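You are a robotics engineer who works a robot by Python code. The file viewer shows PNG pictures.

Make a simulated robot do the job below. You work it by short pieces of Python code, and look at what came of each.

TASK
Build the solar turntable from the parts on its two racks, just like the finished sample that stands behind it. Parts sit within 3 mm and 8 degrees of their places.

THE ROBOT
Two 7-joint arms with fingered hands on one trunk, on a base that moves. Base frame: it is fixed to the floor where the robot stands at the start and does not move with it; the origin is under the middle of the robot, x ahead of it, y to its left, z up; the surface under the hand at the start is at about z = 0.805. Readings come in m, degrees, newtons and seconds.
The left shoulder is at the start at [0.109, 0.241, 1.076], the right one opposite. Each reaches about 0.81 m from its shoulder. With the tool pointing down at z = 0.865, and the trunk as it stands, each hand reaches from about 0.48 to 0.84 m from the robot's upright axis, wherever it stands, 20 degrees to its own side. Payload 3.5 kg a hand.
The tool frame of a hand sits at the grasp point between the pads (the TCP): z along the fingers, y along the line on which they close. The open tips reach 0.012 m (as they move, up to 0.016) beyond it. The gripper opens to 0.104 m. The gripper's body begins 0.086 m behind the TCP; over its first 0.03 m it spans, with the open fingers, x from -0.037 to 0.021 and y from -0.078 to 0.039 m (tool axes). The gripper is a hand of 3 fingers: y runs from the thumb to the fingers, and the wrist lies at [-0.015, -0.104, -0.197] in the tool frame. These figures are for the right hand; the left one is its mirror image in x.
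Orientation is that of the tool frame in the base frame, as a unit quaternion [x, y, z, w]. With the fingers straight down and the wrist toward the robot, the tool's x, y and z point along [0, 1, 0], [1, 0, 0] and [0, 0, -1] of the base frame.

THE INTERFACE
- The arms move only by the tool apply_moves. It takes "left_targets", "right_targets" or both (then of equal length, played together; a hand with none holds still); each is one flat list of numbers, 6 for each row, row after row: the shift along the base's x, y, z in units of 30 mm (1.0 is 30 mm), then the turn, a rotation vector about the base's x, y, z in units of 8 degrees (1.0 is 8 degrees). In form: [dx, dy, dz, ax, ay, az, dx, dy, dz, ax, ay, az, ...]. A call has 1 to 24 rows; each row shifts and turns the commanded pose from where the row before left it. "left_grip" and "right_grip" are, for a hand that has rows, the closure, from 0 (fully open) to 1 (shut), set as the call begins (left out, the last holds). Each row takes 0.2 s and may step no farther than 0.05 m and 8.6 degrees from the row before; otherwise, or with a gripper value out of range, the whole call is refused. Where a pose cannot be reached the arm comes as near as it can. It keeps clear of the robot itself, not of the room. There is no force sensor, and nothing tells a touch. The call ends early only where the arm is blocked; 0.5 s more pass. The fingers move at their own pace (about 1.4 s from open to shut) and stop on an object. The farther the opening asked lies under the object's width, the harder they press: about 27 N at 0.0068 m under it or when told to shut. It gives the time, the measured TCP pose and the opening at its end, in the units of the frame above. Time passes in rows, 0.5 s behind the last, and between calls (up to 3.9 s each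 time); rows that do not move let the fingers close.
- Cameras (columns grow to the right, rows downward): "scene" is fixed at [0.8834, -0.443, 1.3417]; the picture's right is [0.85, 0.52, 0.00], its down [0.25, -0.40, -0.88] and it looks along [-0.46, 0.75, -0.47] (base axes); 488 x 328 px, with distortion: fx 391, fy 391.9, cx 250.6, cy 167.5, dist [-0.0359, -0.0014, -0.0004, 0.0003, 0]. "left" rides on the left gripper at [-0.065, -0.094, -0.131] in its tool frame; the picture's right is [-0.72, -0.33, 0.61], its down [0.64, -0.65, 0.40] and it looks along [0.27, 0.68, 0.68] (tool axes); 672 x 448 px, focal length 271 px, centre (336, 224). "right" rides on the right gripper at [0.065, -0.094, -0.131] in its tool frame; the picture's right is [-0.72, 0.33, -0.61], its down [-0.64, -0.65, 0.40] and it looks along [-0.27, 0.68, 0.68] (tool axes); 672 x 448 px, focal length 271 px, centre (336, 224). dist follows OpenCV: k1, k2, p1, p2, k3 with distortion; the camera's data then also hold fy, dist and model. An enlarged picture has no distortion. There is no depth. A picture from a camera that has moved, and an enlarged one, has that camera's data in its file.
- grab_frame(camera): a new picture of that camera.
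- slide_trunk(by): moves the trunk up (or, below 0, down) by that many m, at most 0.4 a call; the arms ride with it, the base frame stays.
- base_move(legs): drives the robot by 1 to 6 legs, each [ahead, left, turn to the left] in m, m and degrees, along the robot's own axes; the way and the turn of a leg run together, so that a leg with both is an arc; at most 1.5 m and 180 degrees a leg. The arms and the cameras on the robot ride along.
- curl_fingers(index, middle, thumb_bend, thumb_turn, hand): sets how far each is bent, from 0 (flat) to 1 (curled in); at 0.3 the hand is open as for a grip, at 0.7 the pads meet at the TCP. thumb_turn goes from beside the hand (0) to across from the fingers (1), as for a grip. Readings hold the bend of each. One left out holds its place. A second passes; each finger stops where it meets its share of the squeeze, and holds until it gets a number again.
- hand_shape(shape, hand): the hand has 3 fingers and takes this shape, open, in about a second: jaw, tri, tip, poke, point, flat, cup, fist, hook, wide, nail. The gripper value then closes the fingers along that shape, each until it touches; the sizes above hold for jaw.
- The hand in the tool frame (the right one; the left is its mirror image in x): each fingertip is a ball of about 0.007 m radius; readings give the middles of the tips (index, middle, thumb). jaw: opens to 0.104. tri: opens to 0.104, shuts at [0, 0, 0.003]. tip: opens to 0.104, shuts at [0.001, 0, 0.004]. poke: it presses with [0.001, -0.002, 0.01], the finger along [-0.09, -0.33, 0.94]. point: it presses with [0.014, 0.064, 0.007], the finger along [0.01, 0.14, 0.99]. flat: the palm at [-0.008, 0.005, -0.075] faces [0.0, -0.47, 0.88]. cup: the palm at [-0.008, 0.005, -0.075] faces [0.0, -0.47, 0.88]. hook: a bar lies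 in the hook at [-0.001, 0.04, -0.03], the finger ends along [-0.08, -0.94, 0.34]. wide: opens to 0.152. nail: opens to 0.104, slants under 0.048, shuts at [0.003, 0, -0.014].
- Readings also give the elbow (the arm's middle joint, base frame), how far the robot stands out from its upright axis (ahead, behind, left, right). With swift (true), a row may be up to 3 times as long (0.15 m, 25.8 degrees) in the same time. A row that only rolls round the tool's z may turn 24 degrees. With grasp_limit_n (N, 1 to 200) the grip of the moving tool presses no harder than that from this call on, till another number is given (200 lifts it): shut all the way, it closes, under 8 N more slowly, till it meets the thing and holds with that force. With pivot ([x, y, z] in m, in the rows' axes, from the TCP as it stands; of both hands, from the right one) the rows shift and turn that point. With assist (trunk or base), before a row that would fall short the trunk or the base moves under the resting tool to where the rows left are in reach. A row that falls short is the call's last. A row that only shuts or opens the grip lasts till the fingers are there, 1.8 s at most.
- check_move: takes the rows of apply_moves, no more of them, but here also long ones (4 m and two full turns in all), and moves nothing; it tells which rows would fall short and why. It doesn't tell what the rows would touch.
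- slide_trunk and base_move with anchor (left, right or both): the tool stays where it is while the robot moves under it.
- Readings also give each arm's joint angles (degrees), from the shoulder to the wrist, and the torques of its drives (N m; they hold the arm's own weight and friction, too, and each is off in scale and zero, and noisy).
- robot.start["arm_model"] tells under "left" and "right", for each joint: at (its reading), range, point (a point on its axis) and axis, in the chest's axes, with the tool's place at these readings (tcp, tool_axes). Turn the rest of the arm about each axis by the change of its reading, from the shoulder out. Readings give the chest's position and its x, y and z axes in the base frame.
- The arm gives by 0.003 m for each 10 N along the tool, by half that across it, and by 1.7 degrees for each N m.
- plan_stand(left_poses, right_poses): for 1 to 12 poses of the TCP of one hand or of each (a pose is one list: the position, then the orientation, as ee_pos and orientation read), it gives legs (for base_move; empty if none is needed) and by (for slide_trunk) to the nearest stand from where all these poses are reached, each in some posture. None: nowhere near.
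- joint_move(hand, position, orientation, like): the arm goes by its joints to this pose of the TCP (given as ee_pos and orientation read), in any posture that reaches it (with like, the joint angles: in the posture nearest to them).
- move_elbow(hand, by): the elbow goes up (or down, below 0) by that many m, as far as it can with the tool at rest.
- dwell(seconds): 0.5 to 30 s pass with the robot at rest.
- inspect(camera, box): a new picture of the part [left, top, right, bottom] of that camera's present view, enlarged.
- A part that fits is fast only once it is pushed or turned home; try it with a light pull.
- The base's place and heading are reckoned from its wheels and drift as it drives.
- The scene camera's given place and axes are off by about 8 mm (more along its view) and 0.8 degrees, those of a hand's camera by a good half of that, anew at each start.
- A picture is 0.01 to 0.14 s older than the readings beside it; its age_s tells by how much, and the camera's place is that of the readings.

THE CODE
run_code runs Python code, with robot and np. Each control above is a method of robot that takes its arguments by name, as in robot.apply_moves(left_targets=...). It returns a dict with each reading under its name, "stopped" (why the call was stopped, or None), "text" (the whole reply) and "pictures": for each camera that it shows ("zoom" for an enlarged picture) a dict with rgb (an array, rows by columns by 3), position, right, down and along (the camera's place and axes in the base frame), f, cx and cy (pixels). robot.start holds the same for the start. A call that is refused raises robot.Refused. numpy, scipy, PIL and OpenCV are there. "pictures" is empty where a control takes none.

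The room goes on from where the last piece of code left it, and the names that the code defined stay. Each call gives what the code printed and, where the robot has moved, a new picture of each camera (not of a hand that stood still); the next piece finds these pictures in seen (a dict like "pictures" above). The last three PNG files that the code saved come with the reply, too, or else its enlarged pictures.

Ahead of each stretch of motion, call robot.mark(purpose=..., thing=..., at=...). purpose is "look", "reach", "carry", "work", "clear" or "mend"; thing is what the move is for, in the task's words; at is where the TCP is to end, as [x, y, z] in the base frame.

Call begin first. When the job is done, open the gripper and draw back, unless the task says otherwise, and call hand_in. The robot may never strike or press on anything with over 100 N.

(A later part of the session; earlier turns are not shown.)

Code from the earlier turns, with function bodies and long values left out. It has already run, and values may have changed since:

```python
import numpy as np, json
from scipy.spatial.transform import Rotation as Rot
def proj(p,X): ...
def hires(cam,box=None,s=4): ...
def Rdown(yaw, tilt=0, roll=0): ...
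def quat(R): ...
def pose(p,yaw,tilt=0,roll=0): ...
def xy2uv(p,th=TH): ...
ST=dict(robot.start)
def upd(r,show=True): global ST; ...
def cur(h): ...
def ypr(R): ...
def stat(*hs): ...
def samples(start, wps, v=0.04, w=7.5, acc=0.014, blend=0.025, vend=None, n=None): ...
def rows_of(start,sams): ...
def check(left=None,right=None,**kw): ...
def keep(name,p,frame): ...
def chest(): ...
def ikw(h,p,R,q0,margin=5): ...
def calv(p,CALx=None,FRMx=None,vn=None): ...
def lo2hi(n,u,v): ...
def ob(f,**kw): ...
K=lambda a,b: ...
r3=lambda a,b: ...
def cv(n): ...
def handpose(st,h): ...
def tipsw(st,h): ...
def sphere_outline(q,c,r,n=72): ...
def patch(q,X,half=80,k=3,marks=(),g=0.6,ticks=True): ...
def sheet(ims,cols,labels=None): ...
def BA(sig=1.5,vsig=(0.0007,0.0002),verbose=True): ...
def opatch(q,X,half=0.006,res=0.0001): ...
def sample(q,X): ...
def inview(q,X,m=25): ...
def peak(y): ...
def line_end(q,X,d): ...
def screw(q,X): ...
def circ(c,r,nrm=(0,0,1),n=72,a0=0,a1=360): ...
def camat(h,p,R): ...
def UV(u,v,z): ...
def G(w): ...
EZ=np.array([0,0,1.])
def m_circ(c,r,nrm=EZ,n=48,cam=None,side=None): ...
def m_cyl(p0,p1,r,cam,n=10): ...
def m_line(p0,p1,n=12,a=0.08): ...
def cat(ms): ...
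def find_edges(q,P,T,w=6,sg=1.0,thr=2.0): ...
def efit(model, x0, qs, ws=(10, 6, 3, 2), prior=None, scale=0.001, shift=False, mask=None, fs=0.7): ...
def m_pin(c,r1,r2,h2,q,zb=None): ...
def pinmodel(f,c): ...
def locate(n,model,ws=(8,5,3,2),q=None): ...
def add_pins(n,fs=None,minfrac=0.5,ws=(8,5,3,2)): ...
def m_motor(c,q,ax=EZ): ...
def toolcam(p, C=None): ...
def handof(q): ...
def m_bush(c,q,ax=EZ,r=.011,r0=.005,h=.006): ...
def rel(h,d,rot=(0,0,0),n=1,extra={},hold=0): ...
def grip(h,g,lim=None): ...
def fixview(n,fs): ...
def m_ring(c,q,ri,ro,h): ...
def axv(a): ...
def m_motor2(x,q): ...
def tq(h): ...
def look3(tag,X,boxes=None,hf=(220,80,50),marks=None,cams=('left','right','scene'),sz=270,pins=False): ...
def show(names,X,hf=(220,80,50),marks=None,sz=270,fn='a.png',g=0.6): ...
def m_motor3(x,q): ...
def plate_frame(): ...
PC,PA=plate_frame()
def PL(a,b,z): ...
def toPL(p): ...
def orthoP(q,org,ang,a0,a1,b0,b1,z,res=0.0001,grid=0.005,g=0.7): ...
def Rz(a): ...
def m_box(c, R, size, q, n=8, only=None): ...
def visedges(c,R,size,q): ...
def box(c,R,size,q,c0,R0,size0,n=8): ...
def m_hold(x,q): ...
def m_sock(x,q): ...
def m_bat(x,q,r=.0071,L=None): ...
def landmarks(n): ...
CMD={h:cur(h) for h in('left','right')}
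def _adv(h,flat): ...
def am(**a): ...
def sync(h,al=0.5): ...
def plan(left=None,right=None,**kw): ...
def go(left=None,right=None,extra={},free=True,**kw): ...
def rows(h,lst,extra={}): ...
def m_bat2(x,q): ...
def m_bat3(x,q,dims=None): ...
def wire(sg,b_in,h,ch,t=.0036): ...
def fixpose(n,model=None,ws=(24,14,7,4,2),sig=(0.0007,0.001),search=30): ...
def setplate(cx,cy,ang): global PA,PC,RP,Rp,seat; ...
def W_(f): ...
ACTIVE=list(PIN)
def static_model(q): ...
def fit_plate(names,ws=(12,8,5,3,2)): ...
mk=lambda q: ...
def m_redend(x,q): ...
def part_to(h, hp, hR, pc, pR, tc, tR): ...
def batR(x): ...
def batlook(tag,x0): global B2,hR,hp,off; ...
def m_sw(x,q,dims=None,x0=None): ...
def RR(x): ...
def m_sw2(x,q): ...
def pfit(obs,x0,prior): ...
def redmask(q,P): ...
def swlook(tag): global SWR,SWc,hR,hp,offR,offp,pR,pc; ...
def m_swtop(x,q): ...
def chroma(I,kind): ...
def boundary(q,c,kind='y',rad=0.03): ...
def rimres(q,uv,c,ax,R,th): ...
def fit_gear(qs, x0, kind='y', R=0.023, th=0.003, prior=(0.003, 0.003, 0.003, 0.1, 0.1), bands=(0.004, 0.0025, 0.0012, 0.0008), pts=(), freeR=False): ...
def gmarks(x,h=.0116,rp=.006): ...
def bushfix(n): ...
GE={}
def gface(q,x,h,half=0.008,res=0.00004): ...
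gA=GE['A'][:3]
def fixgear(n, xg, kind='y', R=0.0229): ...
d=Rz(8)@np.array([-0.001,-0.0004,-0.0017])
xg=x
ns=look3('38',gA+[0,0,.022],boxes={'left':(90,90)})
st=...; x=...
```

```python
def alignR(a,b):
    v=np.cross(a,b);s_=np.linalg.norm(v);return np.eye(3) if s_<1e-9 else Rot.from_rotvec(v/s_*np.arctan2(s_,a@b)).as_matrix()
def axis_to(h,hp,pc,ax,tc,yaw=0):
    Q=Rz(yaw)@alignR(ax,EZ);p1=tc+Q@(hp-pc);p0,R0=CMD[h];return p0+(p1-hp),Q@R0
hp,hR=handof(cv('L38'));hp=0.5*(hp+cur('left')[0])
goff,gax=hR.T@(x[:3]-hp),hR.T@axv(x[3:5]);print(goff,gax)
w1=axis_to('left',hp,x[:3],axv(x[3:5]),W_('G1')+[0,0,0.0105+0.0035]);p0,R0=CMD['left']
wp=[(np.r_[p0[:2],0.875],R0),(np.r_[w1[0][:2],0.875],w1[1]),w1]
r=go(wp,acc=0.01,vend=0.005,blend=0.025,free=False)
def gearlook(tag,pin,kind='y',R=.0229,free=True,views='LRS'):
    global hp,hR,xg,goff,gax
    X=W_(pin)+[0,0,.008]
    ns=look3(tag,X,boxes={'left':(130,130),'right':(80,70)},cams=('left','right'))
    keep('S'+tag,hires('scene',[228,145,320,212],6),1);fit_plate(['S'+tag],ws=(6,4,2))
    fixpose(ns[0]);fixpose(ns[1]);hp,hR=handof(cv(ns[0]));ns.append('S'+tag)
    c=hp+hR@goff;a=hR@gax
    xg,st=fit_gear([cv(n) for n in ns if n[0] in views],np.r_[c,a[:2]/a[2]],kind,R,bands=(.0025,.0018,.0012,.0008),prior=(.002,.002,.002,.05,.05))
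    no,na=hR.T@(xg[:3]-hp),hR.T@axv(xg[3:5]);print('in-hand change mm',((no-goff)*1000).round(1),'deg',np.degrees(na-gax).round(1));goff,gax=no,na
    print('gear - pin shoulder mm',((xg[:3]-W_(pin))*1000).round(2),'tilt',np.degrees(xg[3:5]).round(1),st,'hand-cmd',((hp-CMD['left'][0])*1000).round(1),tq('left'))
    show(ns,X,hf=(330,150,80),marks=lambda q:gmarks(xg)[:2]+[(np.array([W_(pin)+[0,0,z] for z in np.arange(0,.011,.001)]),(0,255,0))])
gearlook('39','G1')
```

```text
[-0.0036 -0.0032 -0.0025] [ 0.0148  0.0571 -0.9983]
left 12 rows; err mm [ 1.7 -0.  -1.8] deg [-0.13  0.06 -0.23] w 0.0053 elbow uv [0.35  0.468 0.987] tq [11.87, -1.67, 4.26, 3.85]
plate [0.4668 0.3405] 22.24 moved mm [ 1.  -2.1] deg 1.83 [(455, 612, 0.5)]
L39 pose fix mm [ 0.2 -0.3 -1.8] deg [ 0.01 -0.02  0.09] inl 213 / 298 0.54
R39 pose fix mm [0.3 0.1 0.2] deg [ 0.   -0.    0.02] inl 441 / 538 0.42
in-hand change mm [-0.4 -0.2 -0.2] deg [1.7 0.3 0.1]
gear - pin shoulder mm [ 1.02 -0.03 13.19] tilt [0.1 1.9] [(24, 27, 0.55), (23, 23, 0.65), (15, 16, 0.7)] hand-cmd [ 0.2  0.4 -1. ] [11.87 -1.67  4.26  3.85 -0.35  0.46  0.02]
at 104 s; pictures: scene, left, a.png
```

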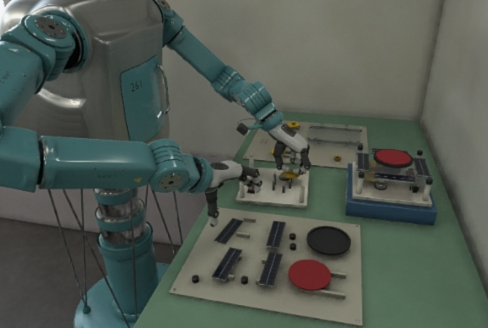

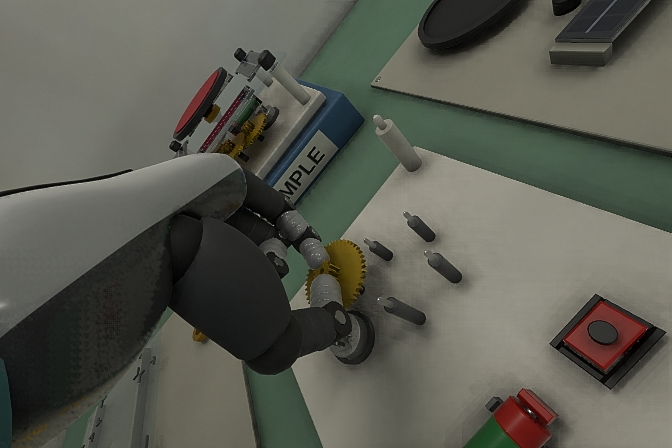

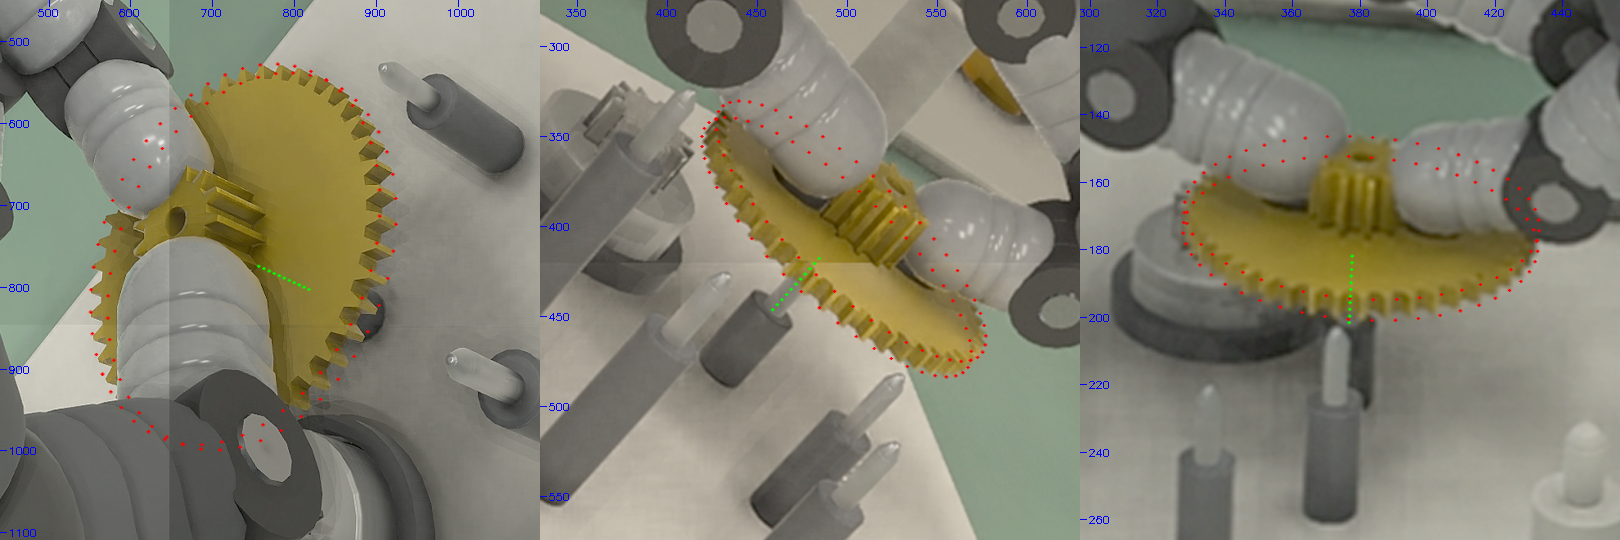

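```python
def gstep(pin,h,then=(),yaw=0):
    w1=axis_to('left',hp,xg[:3],axv(xg[3:5]),W_(pin)+[0,0,h],yaw);wp=[w1]+[(w1[0]-EZ*d,w1[1]) for d in np.cumsum(then)]
    return am(left_targets=rows_of(CMD['left'],wp))
r=gstep('G1',0.012,(0.001,0.001,0.001))
gearlook('40','G1')
```

```text
plate [0.4668 0.3405] 22.23 moved mm [ 1.  -2.1] deg 1.82 [(450, 612, 0.5)]
L40 pose fix mm [ 0.7  0.3 -0.4] deg [ 0.01 -0.02  0.16] inl 207 / 288 0.5
R40 pose fix mm [0.2 0.3 0.1] deg [-0.01  0.    0.  ] inl 421 / 549 0.42
in-hand change mm [-0.6 -0.6  0.2] deg [ 2.3 -0.3  0.1]
gear - pin shoulder mm [-0.24 -0.68  9.77] tilt [-0.7  2.2] [(25, 25, 0.41), (22, 23, 0.68), (13, 13, 0.57)] hand-cmd [0.4 0.3 0.1] [10.72 -1.74  3.5   3.47 -0.17  0.42  0.01]
at 105 s; pictures: scene, left, a.png
```

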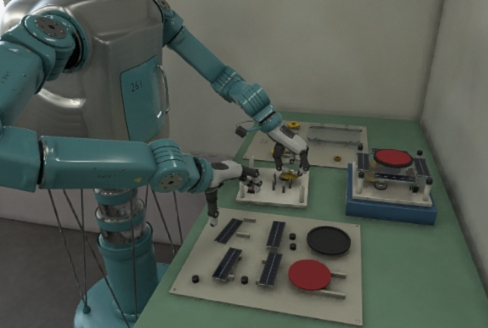

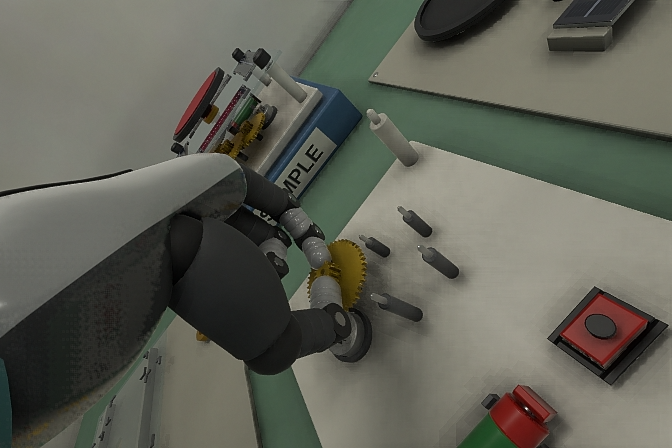

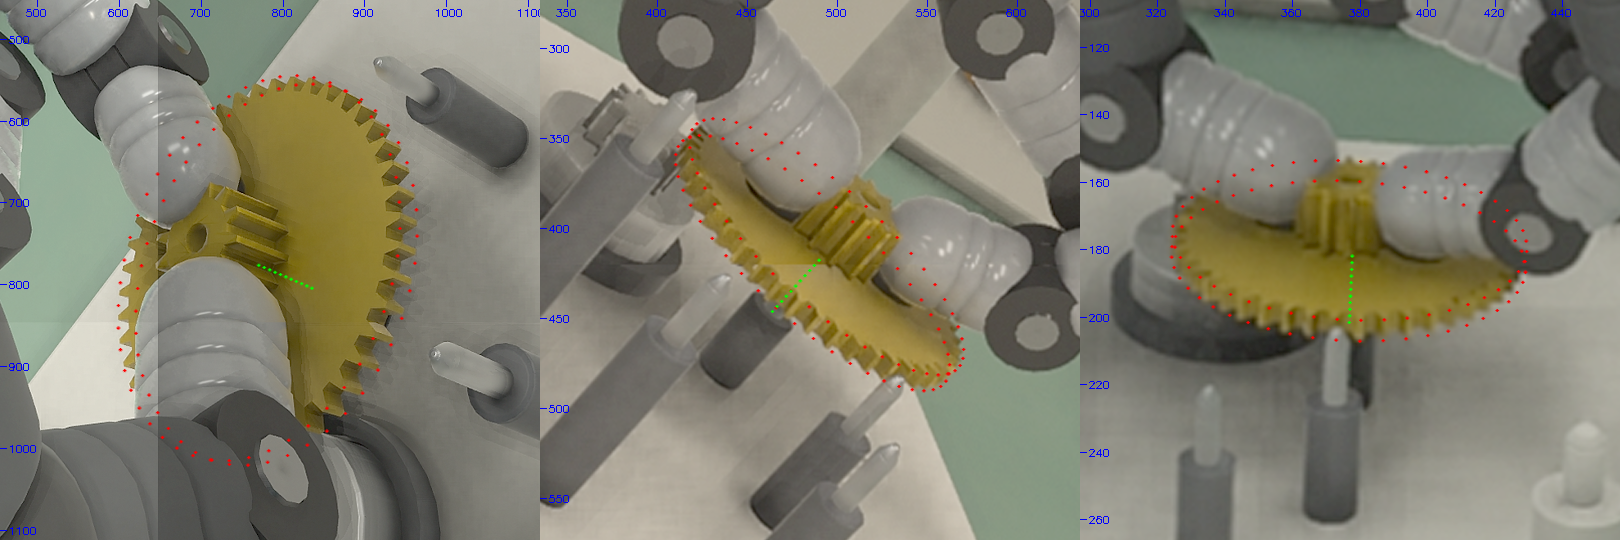

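```python
r=rows('left',[(0.0002,0.0006,0),(0,0,-0.001),(0,0,-0.0015),(0,0,-0.0015)])
gearlook('41','G1')
```

```text
plate [0.4668 0.3406] 22.24 moved mm [ 1. -2.] deg 1.83 [(437, 612, 0.49)]
L41 pose fix mm [ 0.6  1.4 -0.1] deg [0.07 0.   0.09] inl 206 / 295 0.51
R41 pose fix mm [0.3 0.3 0.2] deg [-0.01  0.    0.03] inl 404 / 533 0.43
in-hand change mm [-0.1  0.2  0. ] deg [-2.1  0.  -0.1]
gear - pin shoulder mm [-0.07 -0.23  5.9 ] tilt [-0.4  0.1] [(25, 26, 0.45), (21, 21, 0.7), (16, 17, 0.85)] hand-cmd [0.1 0.3 0.2] [10.28 -1.81  3.27  4.21 -0.04  0.34  0.08]
at 106 s; pictures: scene, left, a.png
```

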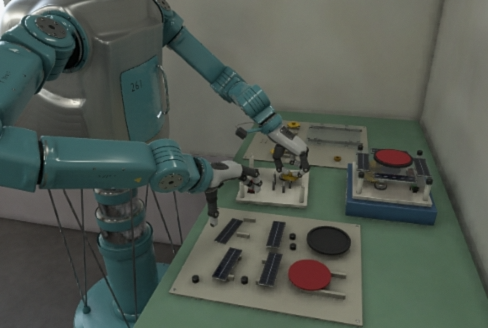

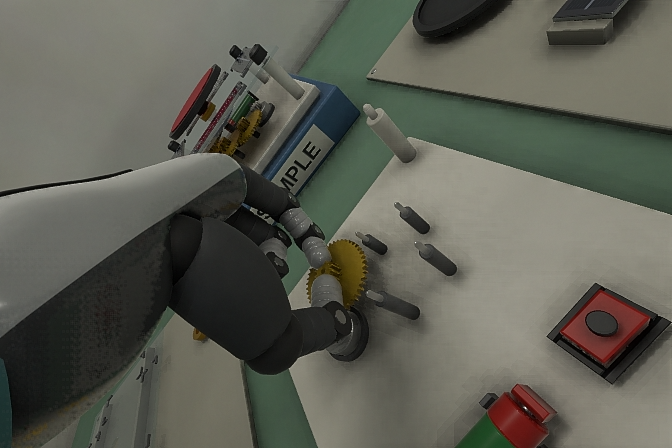

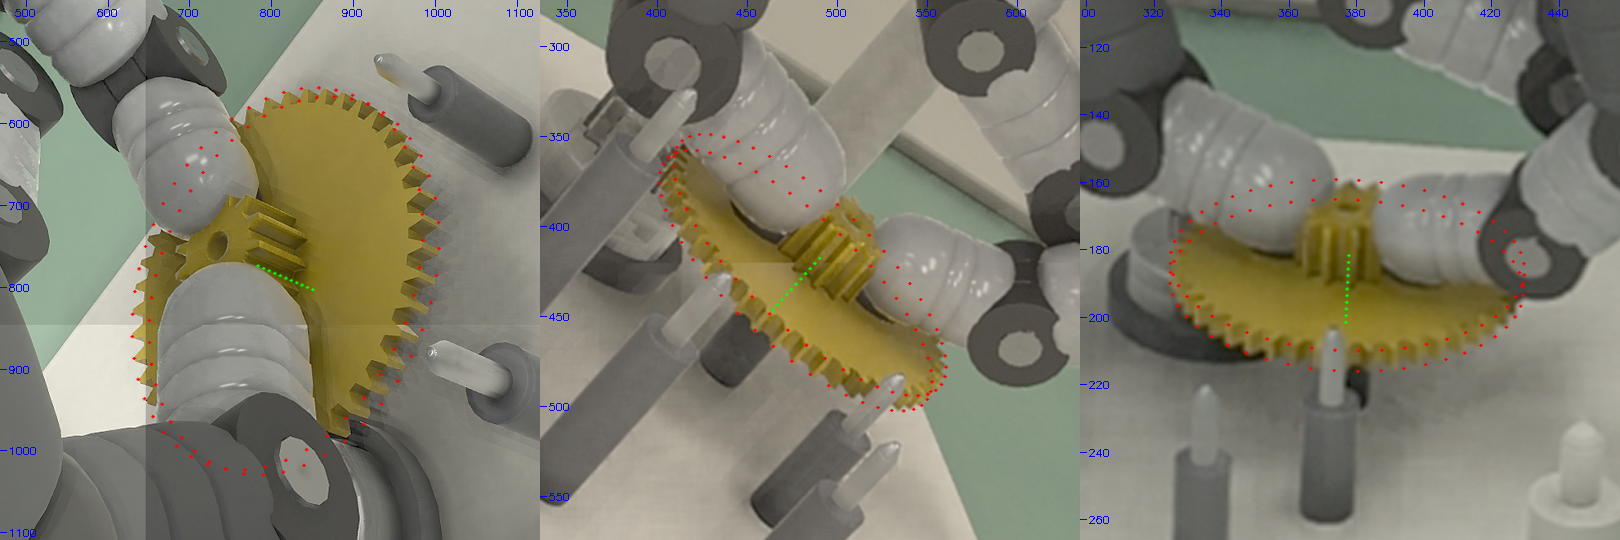

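```python
robot.mark(purpose='work',thing='press the first yellow gear home on its pin',at=list(map(float,hp-[0,0,0.0059])))
r=rows('left',[(0,0,-0.002),(0,0,-0.0025),(0,0,-0.0025),(0,0,-0.002)])
gearlook('42','G1');stat('left')
```

```text
plate [0.4668 0.3405] 22.22 moved mm [ 1.  -2.1] deg 1.81 [(457, 612, 0.52)]
L42 pose fix mm [ 0.7 -0.2 -1.1] deg [0.03 0.01 0.14] inl 212 / 295 0.52
R42 pose fix mm [0.1 0.4 0.4] deg [-0.03  0.01  0.  ] inl 391 / 527 0.4
in-hand change mm [ 0.   0.3 -0.3] deg [0.2 0.1 0. ]
gear - pin shoulder mm [-0.15 -0.13 -0.01] tilt [-0.5  0.4] [(25, 27, 0.42), (14, 15, 0.6), (15, 16, 0.85)] hand-cmd [-0.1  0.3  3. ] [ 8.52 -1.48  2.67  2.05  0.01  0.3   0.02]
left p [0.5035 0.3751 0.8213] yaw/tilt/roll [7.7  3.73 2.35] w 0.0048 nail elbow [0.1785, 0.5535, 0.9813] q [48.3, 16.1, -64.2, 96.3, 9.8, -76.9, 53.5]
   tips [[-0.0052, 0.0063, -0.0144], [0.0089, -0.0027, -0.059], [-0.0034, -0.0137, -0.0153]] bend [0.75, 1.0, 0.5, 1.0]
at 107 s; pictures: scene, left, a.png
```

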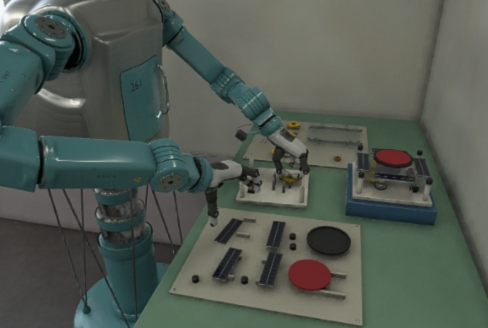

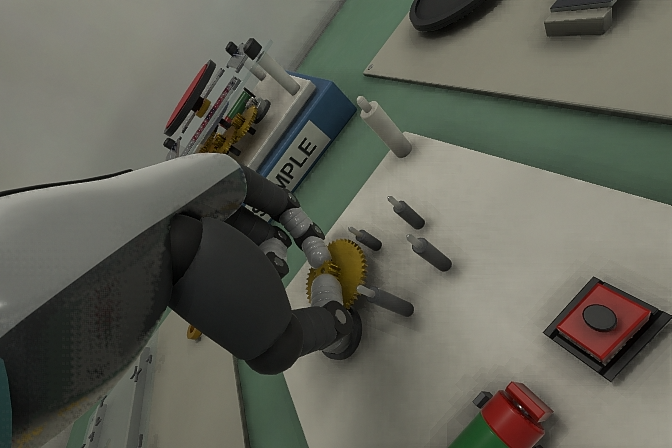

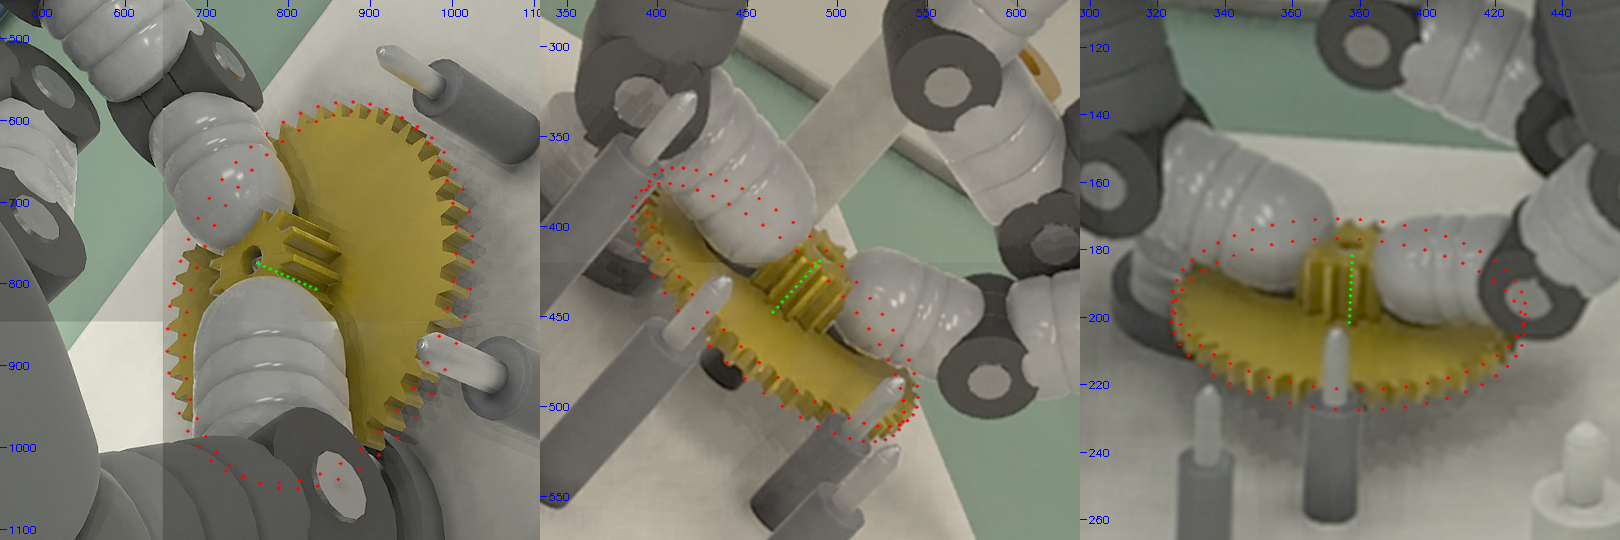

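```python
robot.mark(purpose='work',thing='light pull on the first yellow gear',at=list(map(float,hp+[0,0,0.001])))
r=rows('left',[(0,0,0.003),(0,0,0.0012)])
gearlook('43','G1');stat('left')
```

```text
plate [0.4669 0.3405] 22.21 moved mm [ 1.  -2.1] deg 1.8 [(445, 612, 0.51)]
L43 pose fix mm [-0.1 -0.5 -1.1] deg [ 0.13 -0.04  0.12] inl 207 / 301 0.52
R43 pose fix mm [0.2 0.4 0.3] deg [-0.06  0.    0.  ] inl 410 / 529 0.45
in-hand change mm [ 0.2  0.2 -0. ] deg [-0.2 -0.1 -0. ]
gear - pin shoulder mm [-0.14 -0.12  0.09] tilt [-0.3  0.2] [(26, 26, 0.49), (13, 14, 0.63), (12, 13, 0.87)] hand-cmd [-0.3  0.  -1.2] [11.31 -1.18  3.83  4.35 -0.24  0.36  0.02]
left p [0.5033 0.3751 0.8217] yaw/tilt/roll [7.86 3.65 2.27] w 0.0045 nail elbow [0.1785, 0.5535, 0.9813] q [48.4, 16.1, -64.2, 96.5, 10.0, -77.2, 53.4]
   tips [[-0.0052, 0.0063, -0.0144], [0.0089, -0.0027, -0.059], [-0.0034, -0.0137, -0.0153]] bend [0.76, 1.0, 0.5, 1.0]
at 108 s; pictures: scene, a.png
```

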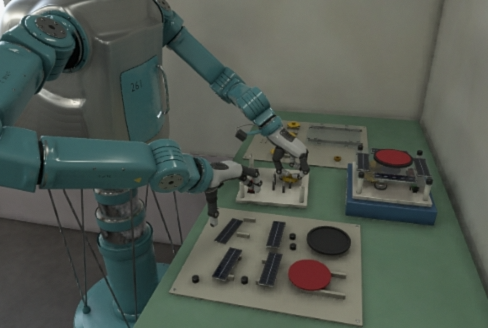

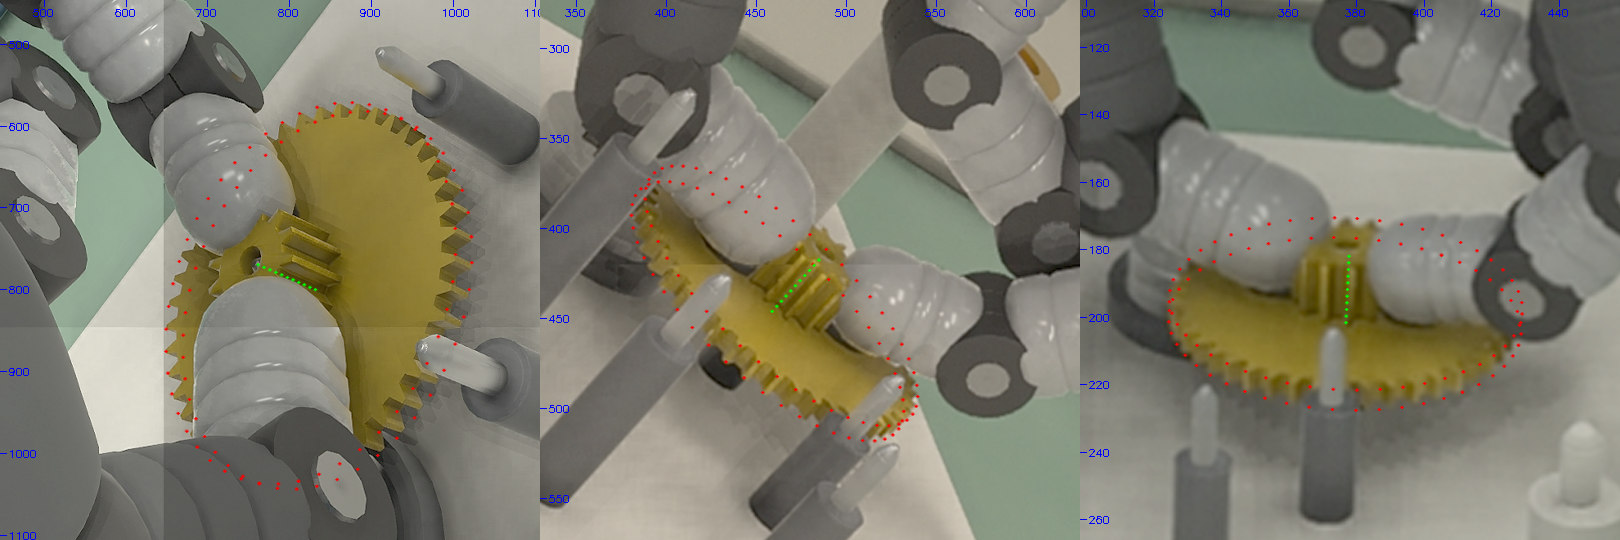

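```python
def release(h,w,what,up=0.0):
    p0,R0=CMD[h];robot.mark(purpose='clear',thing=what,at=list(map(float,p0+[0,0,0.04])))
    return rows(h,[(0,0,up),(0,0,0.001)],extra={h+'_grip':G(w)})
release('left',0.022,'the first yellow gear',-0.0005)
ACTIVE.remove('G1')
def gear_pose(xg_,yaw,h):
    ax=axv(xg_[3:5]);R=alignR(EZ,ax)@Rdown(yaw);return xg_[:3]+ax*h-R@np.array([-0.0022,-0.0012,0]),R
pB,RB=gear_pose(GE['B'],-20,-0.0022);p0,R0=CMD['left']
robot.mark(purpose='reach',thing='the second yellow gear',at=list(map(float,pB)))
r=go([(np.r_[p0[:2],0.875],R0),(np.r_[pB[:2],0.875],RB),(pB+[0,0,0.016],RB)],acc=0.012,vend=0.006);stat('left')
def prelook(tag,g,cams=('left','right'),kind='y',R=.0229):
    global hp,hR
    X=GE[g][:3]+[0,0,.008];ns=look3(tag,X,boxes={'left':(80,80)},cams=cams);fixgear(ns[0],GE[g],kind,R);hp,hR=handof(cv(ns[0]))
    ax=axv(GE[g][3:5]);y=hR[:,1]-ax*(hR[:,1]@ax);y/=np.linalg.norm(y);B=np.stack([y,np.cross(ax,y),ax],1)
    T=np.array(ST['left_fingertips'])@hR.T+hp;print('tips in gear frame',((T-GE[g][:3])@B*1000).round(1).tolist(),'hand-cmd',((hp-CMD['left'][0])*1000).round(1),tq('left'))
    show(ns,X,hf=(330,110,70),marks=lambda q:gmarks(GE[g])[:2])
prelook('44','B',('left','right','scene'))
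```

```text
left 11 rows; err mm [ 0.6  0.9 -1. ] deg [-0.18 -0.24 -0.05] w 0.0221 elbow uv [0.265 0.635 1.049] tq [8.59, 4.47, 4.85, 2.92]
left p [0.3878 0.5141 0.8267] yaw/tilt/roll [-20.04   0.59   0.85] w 0.0221 nail elbow [0.0442, 0.687, 1.0487] q [42.3, 54.8, -57.3, 114.5, 47.4, -51.5, 15.4]
   tips [[-0.0024, 0.0176, -0.0135], [0.0093, -0.0047, -0.0467], [-0.0018, -0.0181, -0.015]] bend [0.72, 0.93, 0.5, 1.0]
L44 gear fix mm [-1.4  0.1  1.4] [(20, 20, 0.72)]
tips in gear frame [[17.4, 0.1, 28.3], [-5.0, 12.0, 61.4], [-18.3, 0.8, 29.7]] hand-cmd [-1.6  0.2  1.3] [ 8.59  4.47  4.85  2.92 -0.11  0.52  0.07]
at 112 s; pictures: scene, left, a.png
```

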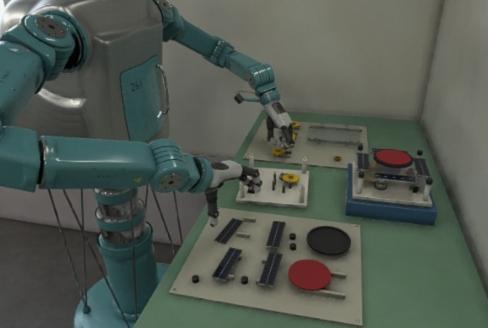

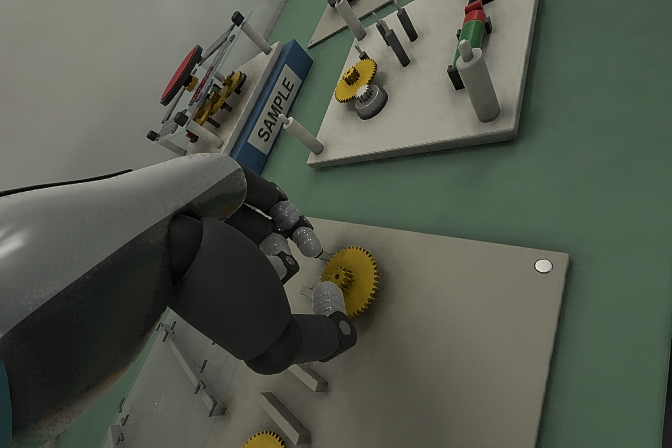

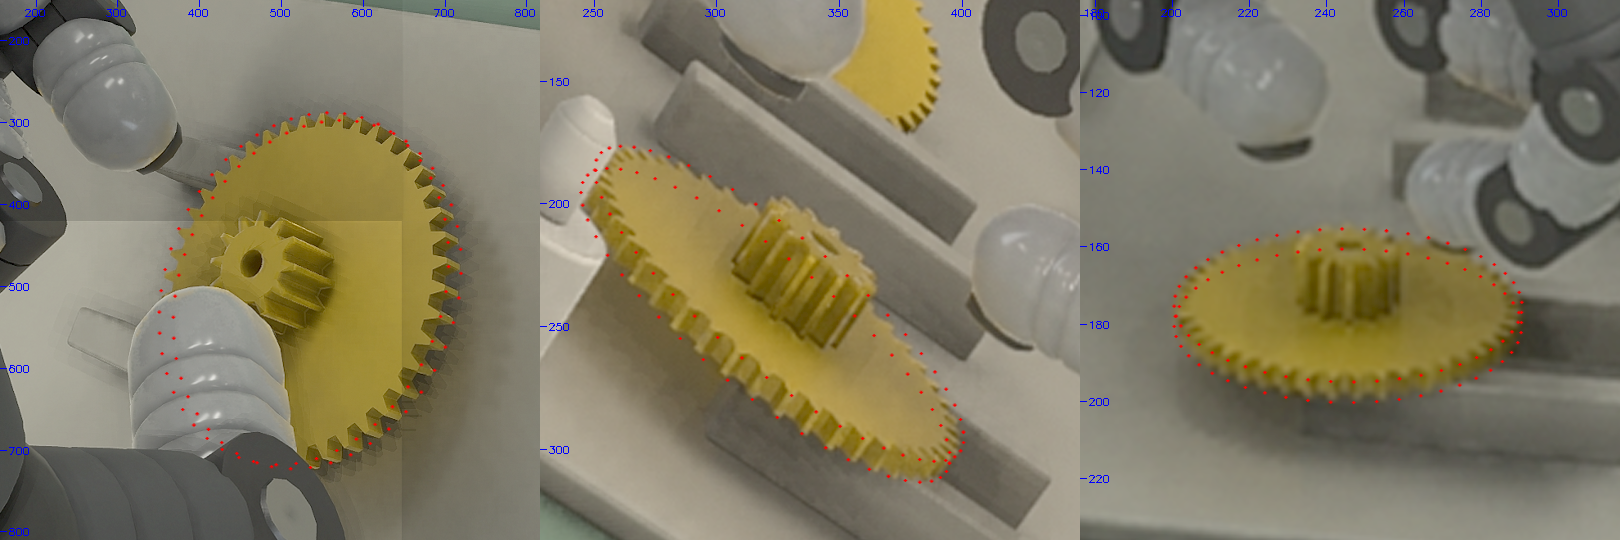

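```python
def gear_down(g,ztip=0.0124,dy=0.0):
    ax=axv(GE[g][3:5]);T=np.array(ST['left_fingertips'])[[0,2]]@hR.T+hp;d=T[0]-T[1];d/=np.linalg.norm(d)
    y=d-ax*(d@ax);y/=np.linalg.norm(y);Q=alignR(d,y);mid=T.mean(0);tc=GE[g][:3]+ax*ztip+y*dy
    p1=tc+Q@(hp-mid);p0,R0=CMD['left'];return (p0+p1-hp,Q@R0)
r=go([gear_down('B',dy=0.001)],acc=0.004,vend=0.002,free=False)
prelook('45','B',('left',))
```

```text
left 4 rows; err mm [ 0.1 -0.4  0.3] deg [ 0.09  0.39 -0.01] w 0.0221 elbow uv [0.262 0.637 1.044] tq [8.23, 4.72, 4.56, 2.77]
L45 gear fix mm [-1.5  0.1  0.1] [(20, 24, 0.63)]
tips in gear frame [[17.8, -0.2, 12.5], [-5.6, 11.6, 44.9], [-18.0, 0.4, 12.8]] hand-cmd [-2.7  0.8  1.6] [ 8.23  4.72  4.56  2.77 -0.1   0.52  0.07]
at 113 s; pictures: scene, left, a.png
```

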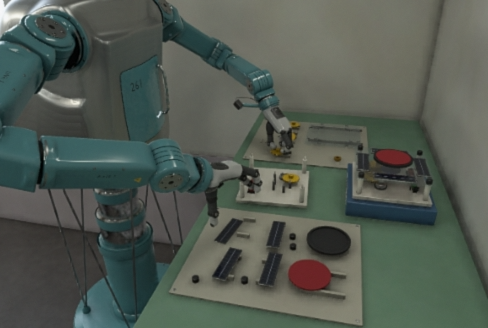

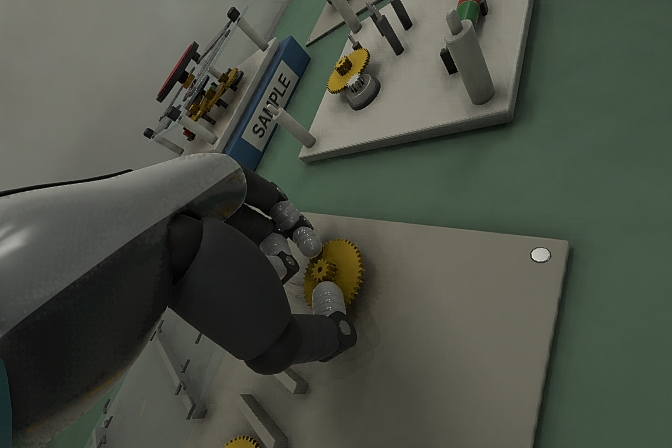

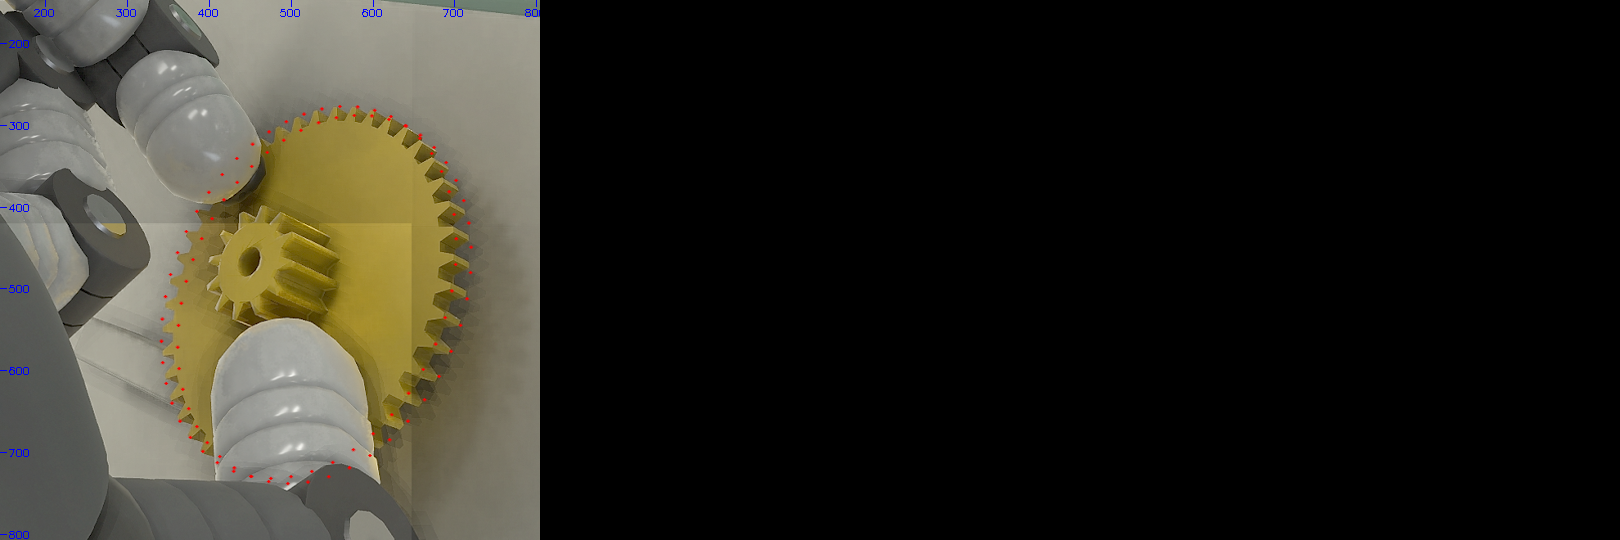

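```python
r=rows('left',[(0,0,-0.0004),(0,0,0),(0,0,0),(0,0,0)],extra=dict(left_grip=1.0,grasp_limit_n=8));stat('left');print(tq('left'))
def liftlook(tag,g,dz,kind='y',R=.0229):
    global hp,hR,xg,goff,gax
    X=GE[g][:3]+dz+[0,0,.006];ns=look3(tag,X,boxes={'left':(80,80)})
    xg,st=fit_gear([cv(n) for n in ns],GE[g][:5]+np.r_[dz,0,0],kind,R,bands=(.006,.004,.0025,.0012,.0008),prior=(.003,.003,.003,.2,.2));print(xg,st)
    hp,hR=handof(cv(ns[0]));goff,gax=hR.T@(xg[:3]-hp),hR.T@axv(xg[3:5]);print('in hand',goff,gax,'hand-cmd',((hp-CMD['left'][0])*1000).round(1))
    show(ns,X,hf=(300,110,70),marks=lambda q:gmarks(xg)[:2])
ns=look3('46',GE['B'][:3],boxes={'left':(80,80)});show(ns,GE['B'][:3]+[0,0,.006],hf=(300,110,70))
```

```text
left p [0.3897 0.5119 0.8109] yaw/tilt/roll [-20.03   2.24   0.81] w 0.0057 nail elbow [0.0393, 0.6834, 1.042] q [39.8, 54.4, -57.5, 112.8, 44.8, -47.3, 15.2]
   tips [[-0.0032, 0.0095, -0.0127], [0.0083, -0.0042, -0.0557], [-0.0024, -0.0136, -0.0146]] bend [0.75, 0.99, 0.5, 1.0]
[ 8.17  5.55  4.46  2.58 -0.05  0.45 -0.01]
at 115 s; pictures: scene, left, a.png
```

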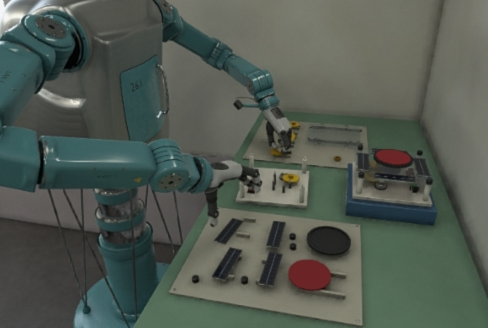

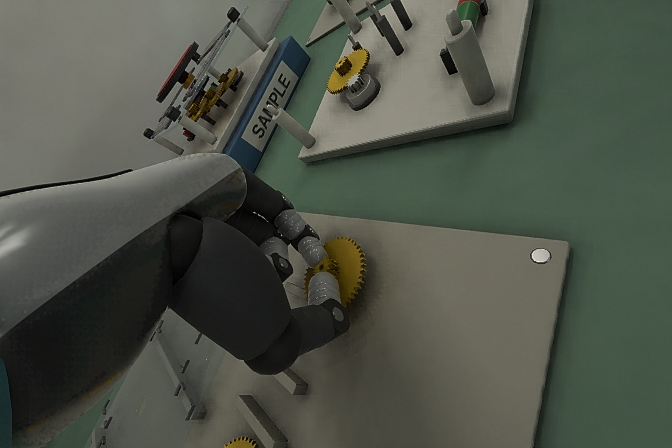

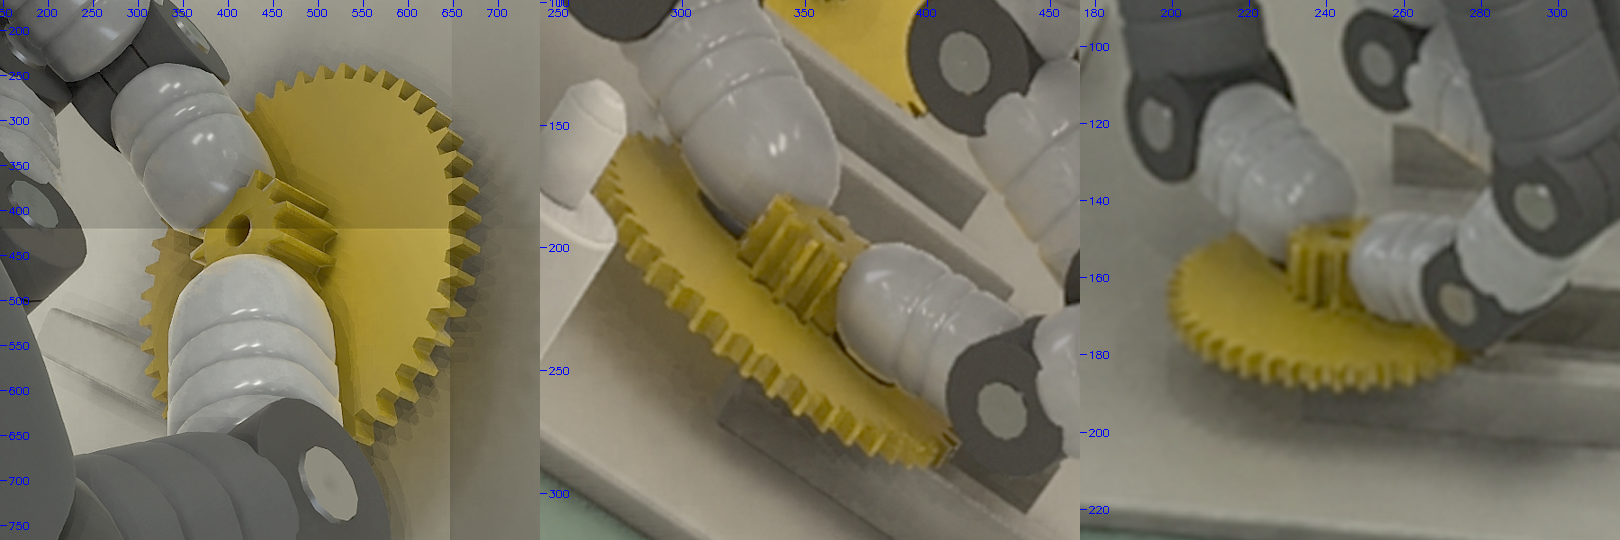

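```python
def inhand(ns,g,kind='y',R=.0229):
    global hp,hR,xg,goff,gax
    xg,st=fit_gear([cv(n) for n in ns],GE[g][:5],kind,R,bands=(.005,.004,.0025,.0012,.0008),prior=(.003,.003,.003,.2,.2));print(xg,st)
    hp,hR=handof(cv(ns[0]));goff,gax=hR.T@(xg[:3]-hp),hR.T@axv(xg[3:5]);print('in hand',goff,gax,'hand-cmd',((hp-CMD['left'][0])*1000).round(1))
def gear_carry(pin,yaw_to,what,zc=0.875,h=0.0145):
    CMD['left']=(0.5*(CMD['left'][0]+0.5*(hp+cur('left')[0])),CMD['left'][1]);p0,R0=CMD['left']
    Q=Rz(yaw_to-ypr(hR)[0])@alignR(hR@gax,EZ);R1=Q@hR;p1=W_(pin)+[0,0,h]-R1@goff
    robot.mark(purpose='carry',thing=what,at=list(map(float,p1-[0,0,h])))
    return go([(np.r_[p0[:2],zc],R0),(np.r_[p1[:2],zc],R1),(p1,R1)],acc=0.01,vend=0.005,blend=0.025,free=False)
inhand(ns,'B')
r=gear_carry('G2',PA-55,'the second yellow gear to its pin')
gearlook('47','G2')
```

```text
[ 0.3858  0.5095  0.8148 -0.0024 -0.0141  0.0229] [(20, 23, 0.44), (9, 11, 0.87), (9, 9, 0.66)]
in hand [-0.0042 -0.0012 -0.0027] [ 0.0012  0.0422 -0.9991] hand-cmd [-0.9  0.4  1.9]
left 12 rows; err mm [ 0.4 -0.6  0.5] deg [0.09 0.13 0.18] w 0.0053 elbow uv [0.373 0.481 1.017] tq [12.37, -0.93, 4.46, 3.01]
plate [0.4668 0.3405] 22.25 moved mm [ 1.  -2.1] deg 1.84 [(430, 546, 0.46)]
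L47 pose fix mm [-0.6  0.3  0.5] deg [0.08 0.11 0.2 ] inl 211 / 283 0.52
R47 pose fix mm [0.3 0.3 0.2] deg [0.   0.01 0.03] inl 365 / 475 0.45
in-hand change mm [-0.   0.   0.1] deg [-1.8  0.7  0.1]
gear - pin shoulder mm [-1.21  0.04 14.35] tilt [-0.  -2.1] [(23, 24, 0.53), (12, 13, 0.49), (16, 16, 0.67)] hand-cmd [-1.3  0.2 -0. ] [12.37 -0.93  4.46  3.01  0.    0.65  0.02]
at 118 s; pictures: scene, left, a.png
```

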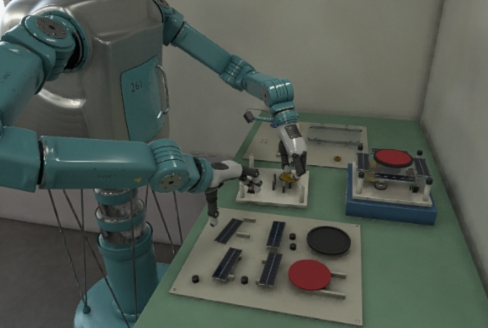

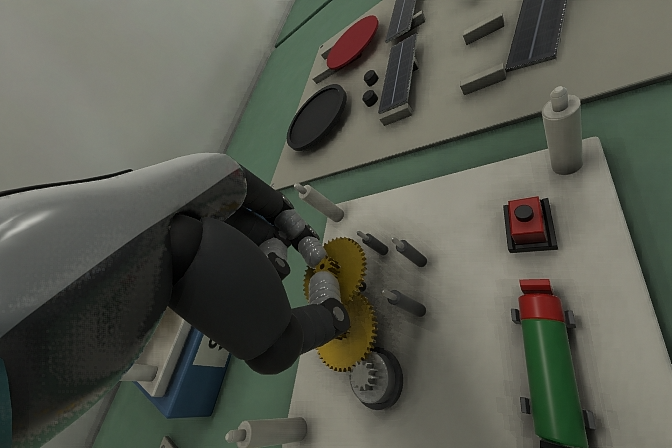

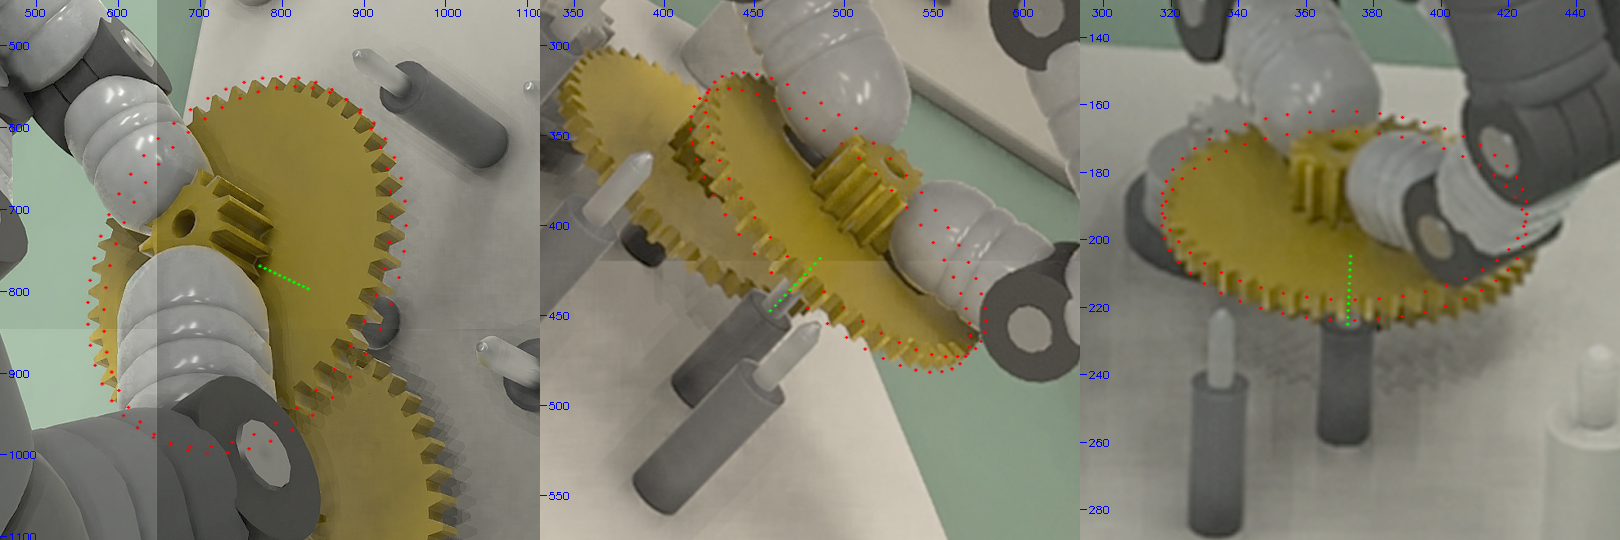

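```python
def holeobs(n,x,h=.0116):
    q=cv(n);ax=axv(x[3:5]);c=x[:3]+ax*h
    s_,st=locate(n,lambda x_,q:m_circ(c,.00175,ax,24),ws=(8,5,3,2));return (q,h,proj(q,c)+s_),s_,st
for views in('LRS','LR','L','LS'):
    ho,s_,st0=holeobs('L47',xg)
    x,st=fit_gear([cv(v+'47') for v in views],xg[:5],R=.0229,bands=(.0015,.001,.0008),prior=(.002,.002,.002,.05,.05),pts=[ho,ho,ho]);print(views,((x[:3]-W_('G2'))*1000).round(2),np.degrees(x[3:5]).round(1),st,s_,st0)
    if views=='LR': xb=x
```

```text
LRS [-1.18  0.   14.33] [-0.  -2.3] [(23, 24, 0.54), (12, 13, 0.81), (17, 17, 0.63)] [ 0.7955 -2.9897] (24, 24, 0.19)
LR [-1.37 -0.03 14.6 ] [ 0.5 -2.6] [(23, 23, 0.56), (11, 12, 0.51)] [ 0.7955 -2.9897] (24, 24, 0.19)
L [-0.91 -0.07 14.14] [ 0.2 -2.8] [(23, 23, 0.44)] [ 0.7955 -2.9897] (24, 24, 0.19)
LS [-0.94 -0.07 14.17] [ 0.2 -2.8] [(23, 23, 0.45), (16, 16, 0.5)] [ 0.7955 -2.9897] (24, 24, 0.19)
at 118 s; pictures: none, as the robot has not moved
```

```python
xg=np.r_[W_('G2')+[-0.0011,0,0.0143],0.003,-0.044];goff,gax=hR.T@(xg[:3]-hp),hR.T@axv(xg[3:5])
r=gstep('G2',0.0125,(0.001,0.001,0.001))
gearlook('48','G2')
```

```text
plate [0.4668 0.3405] 22.24 moved mm [ 1.  -2.1] deg 1.83 [(422, 546, 0.47)]
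L48 pose fix mm [0.2 0.4 0.3] deg [0.13 0.01 0.02] inl 208 / 284 0.51
R48 pose fix mm [0.4 0.3 0.2] deg [-0.01  0.02  0.02] inl 352 / 466 0.42
in-hand change mm [-0.  -0.2 -0.2] deg [-0.6 -1.3 -0. ]
gear - pin shoulder mm [-0.17  0.43  9.88] tilt [-1.8  0.1] [(22, 23, 0.4), (10, 10, 0.37), (16, 16, 0.86)] hand-cmd [-1.2  0.5  0.2] [12.56 -0.87  4.55  3.33  0.04  0.67  0.04]
at 119 s; pictures: scene, left, a.png
```

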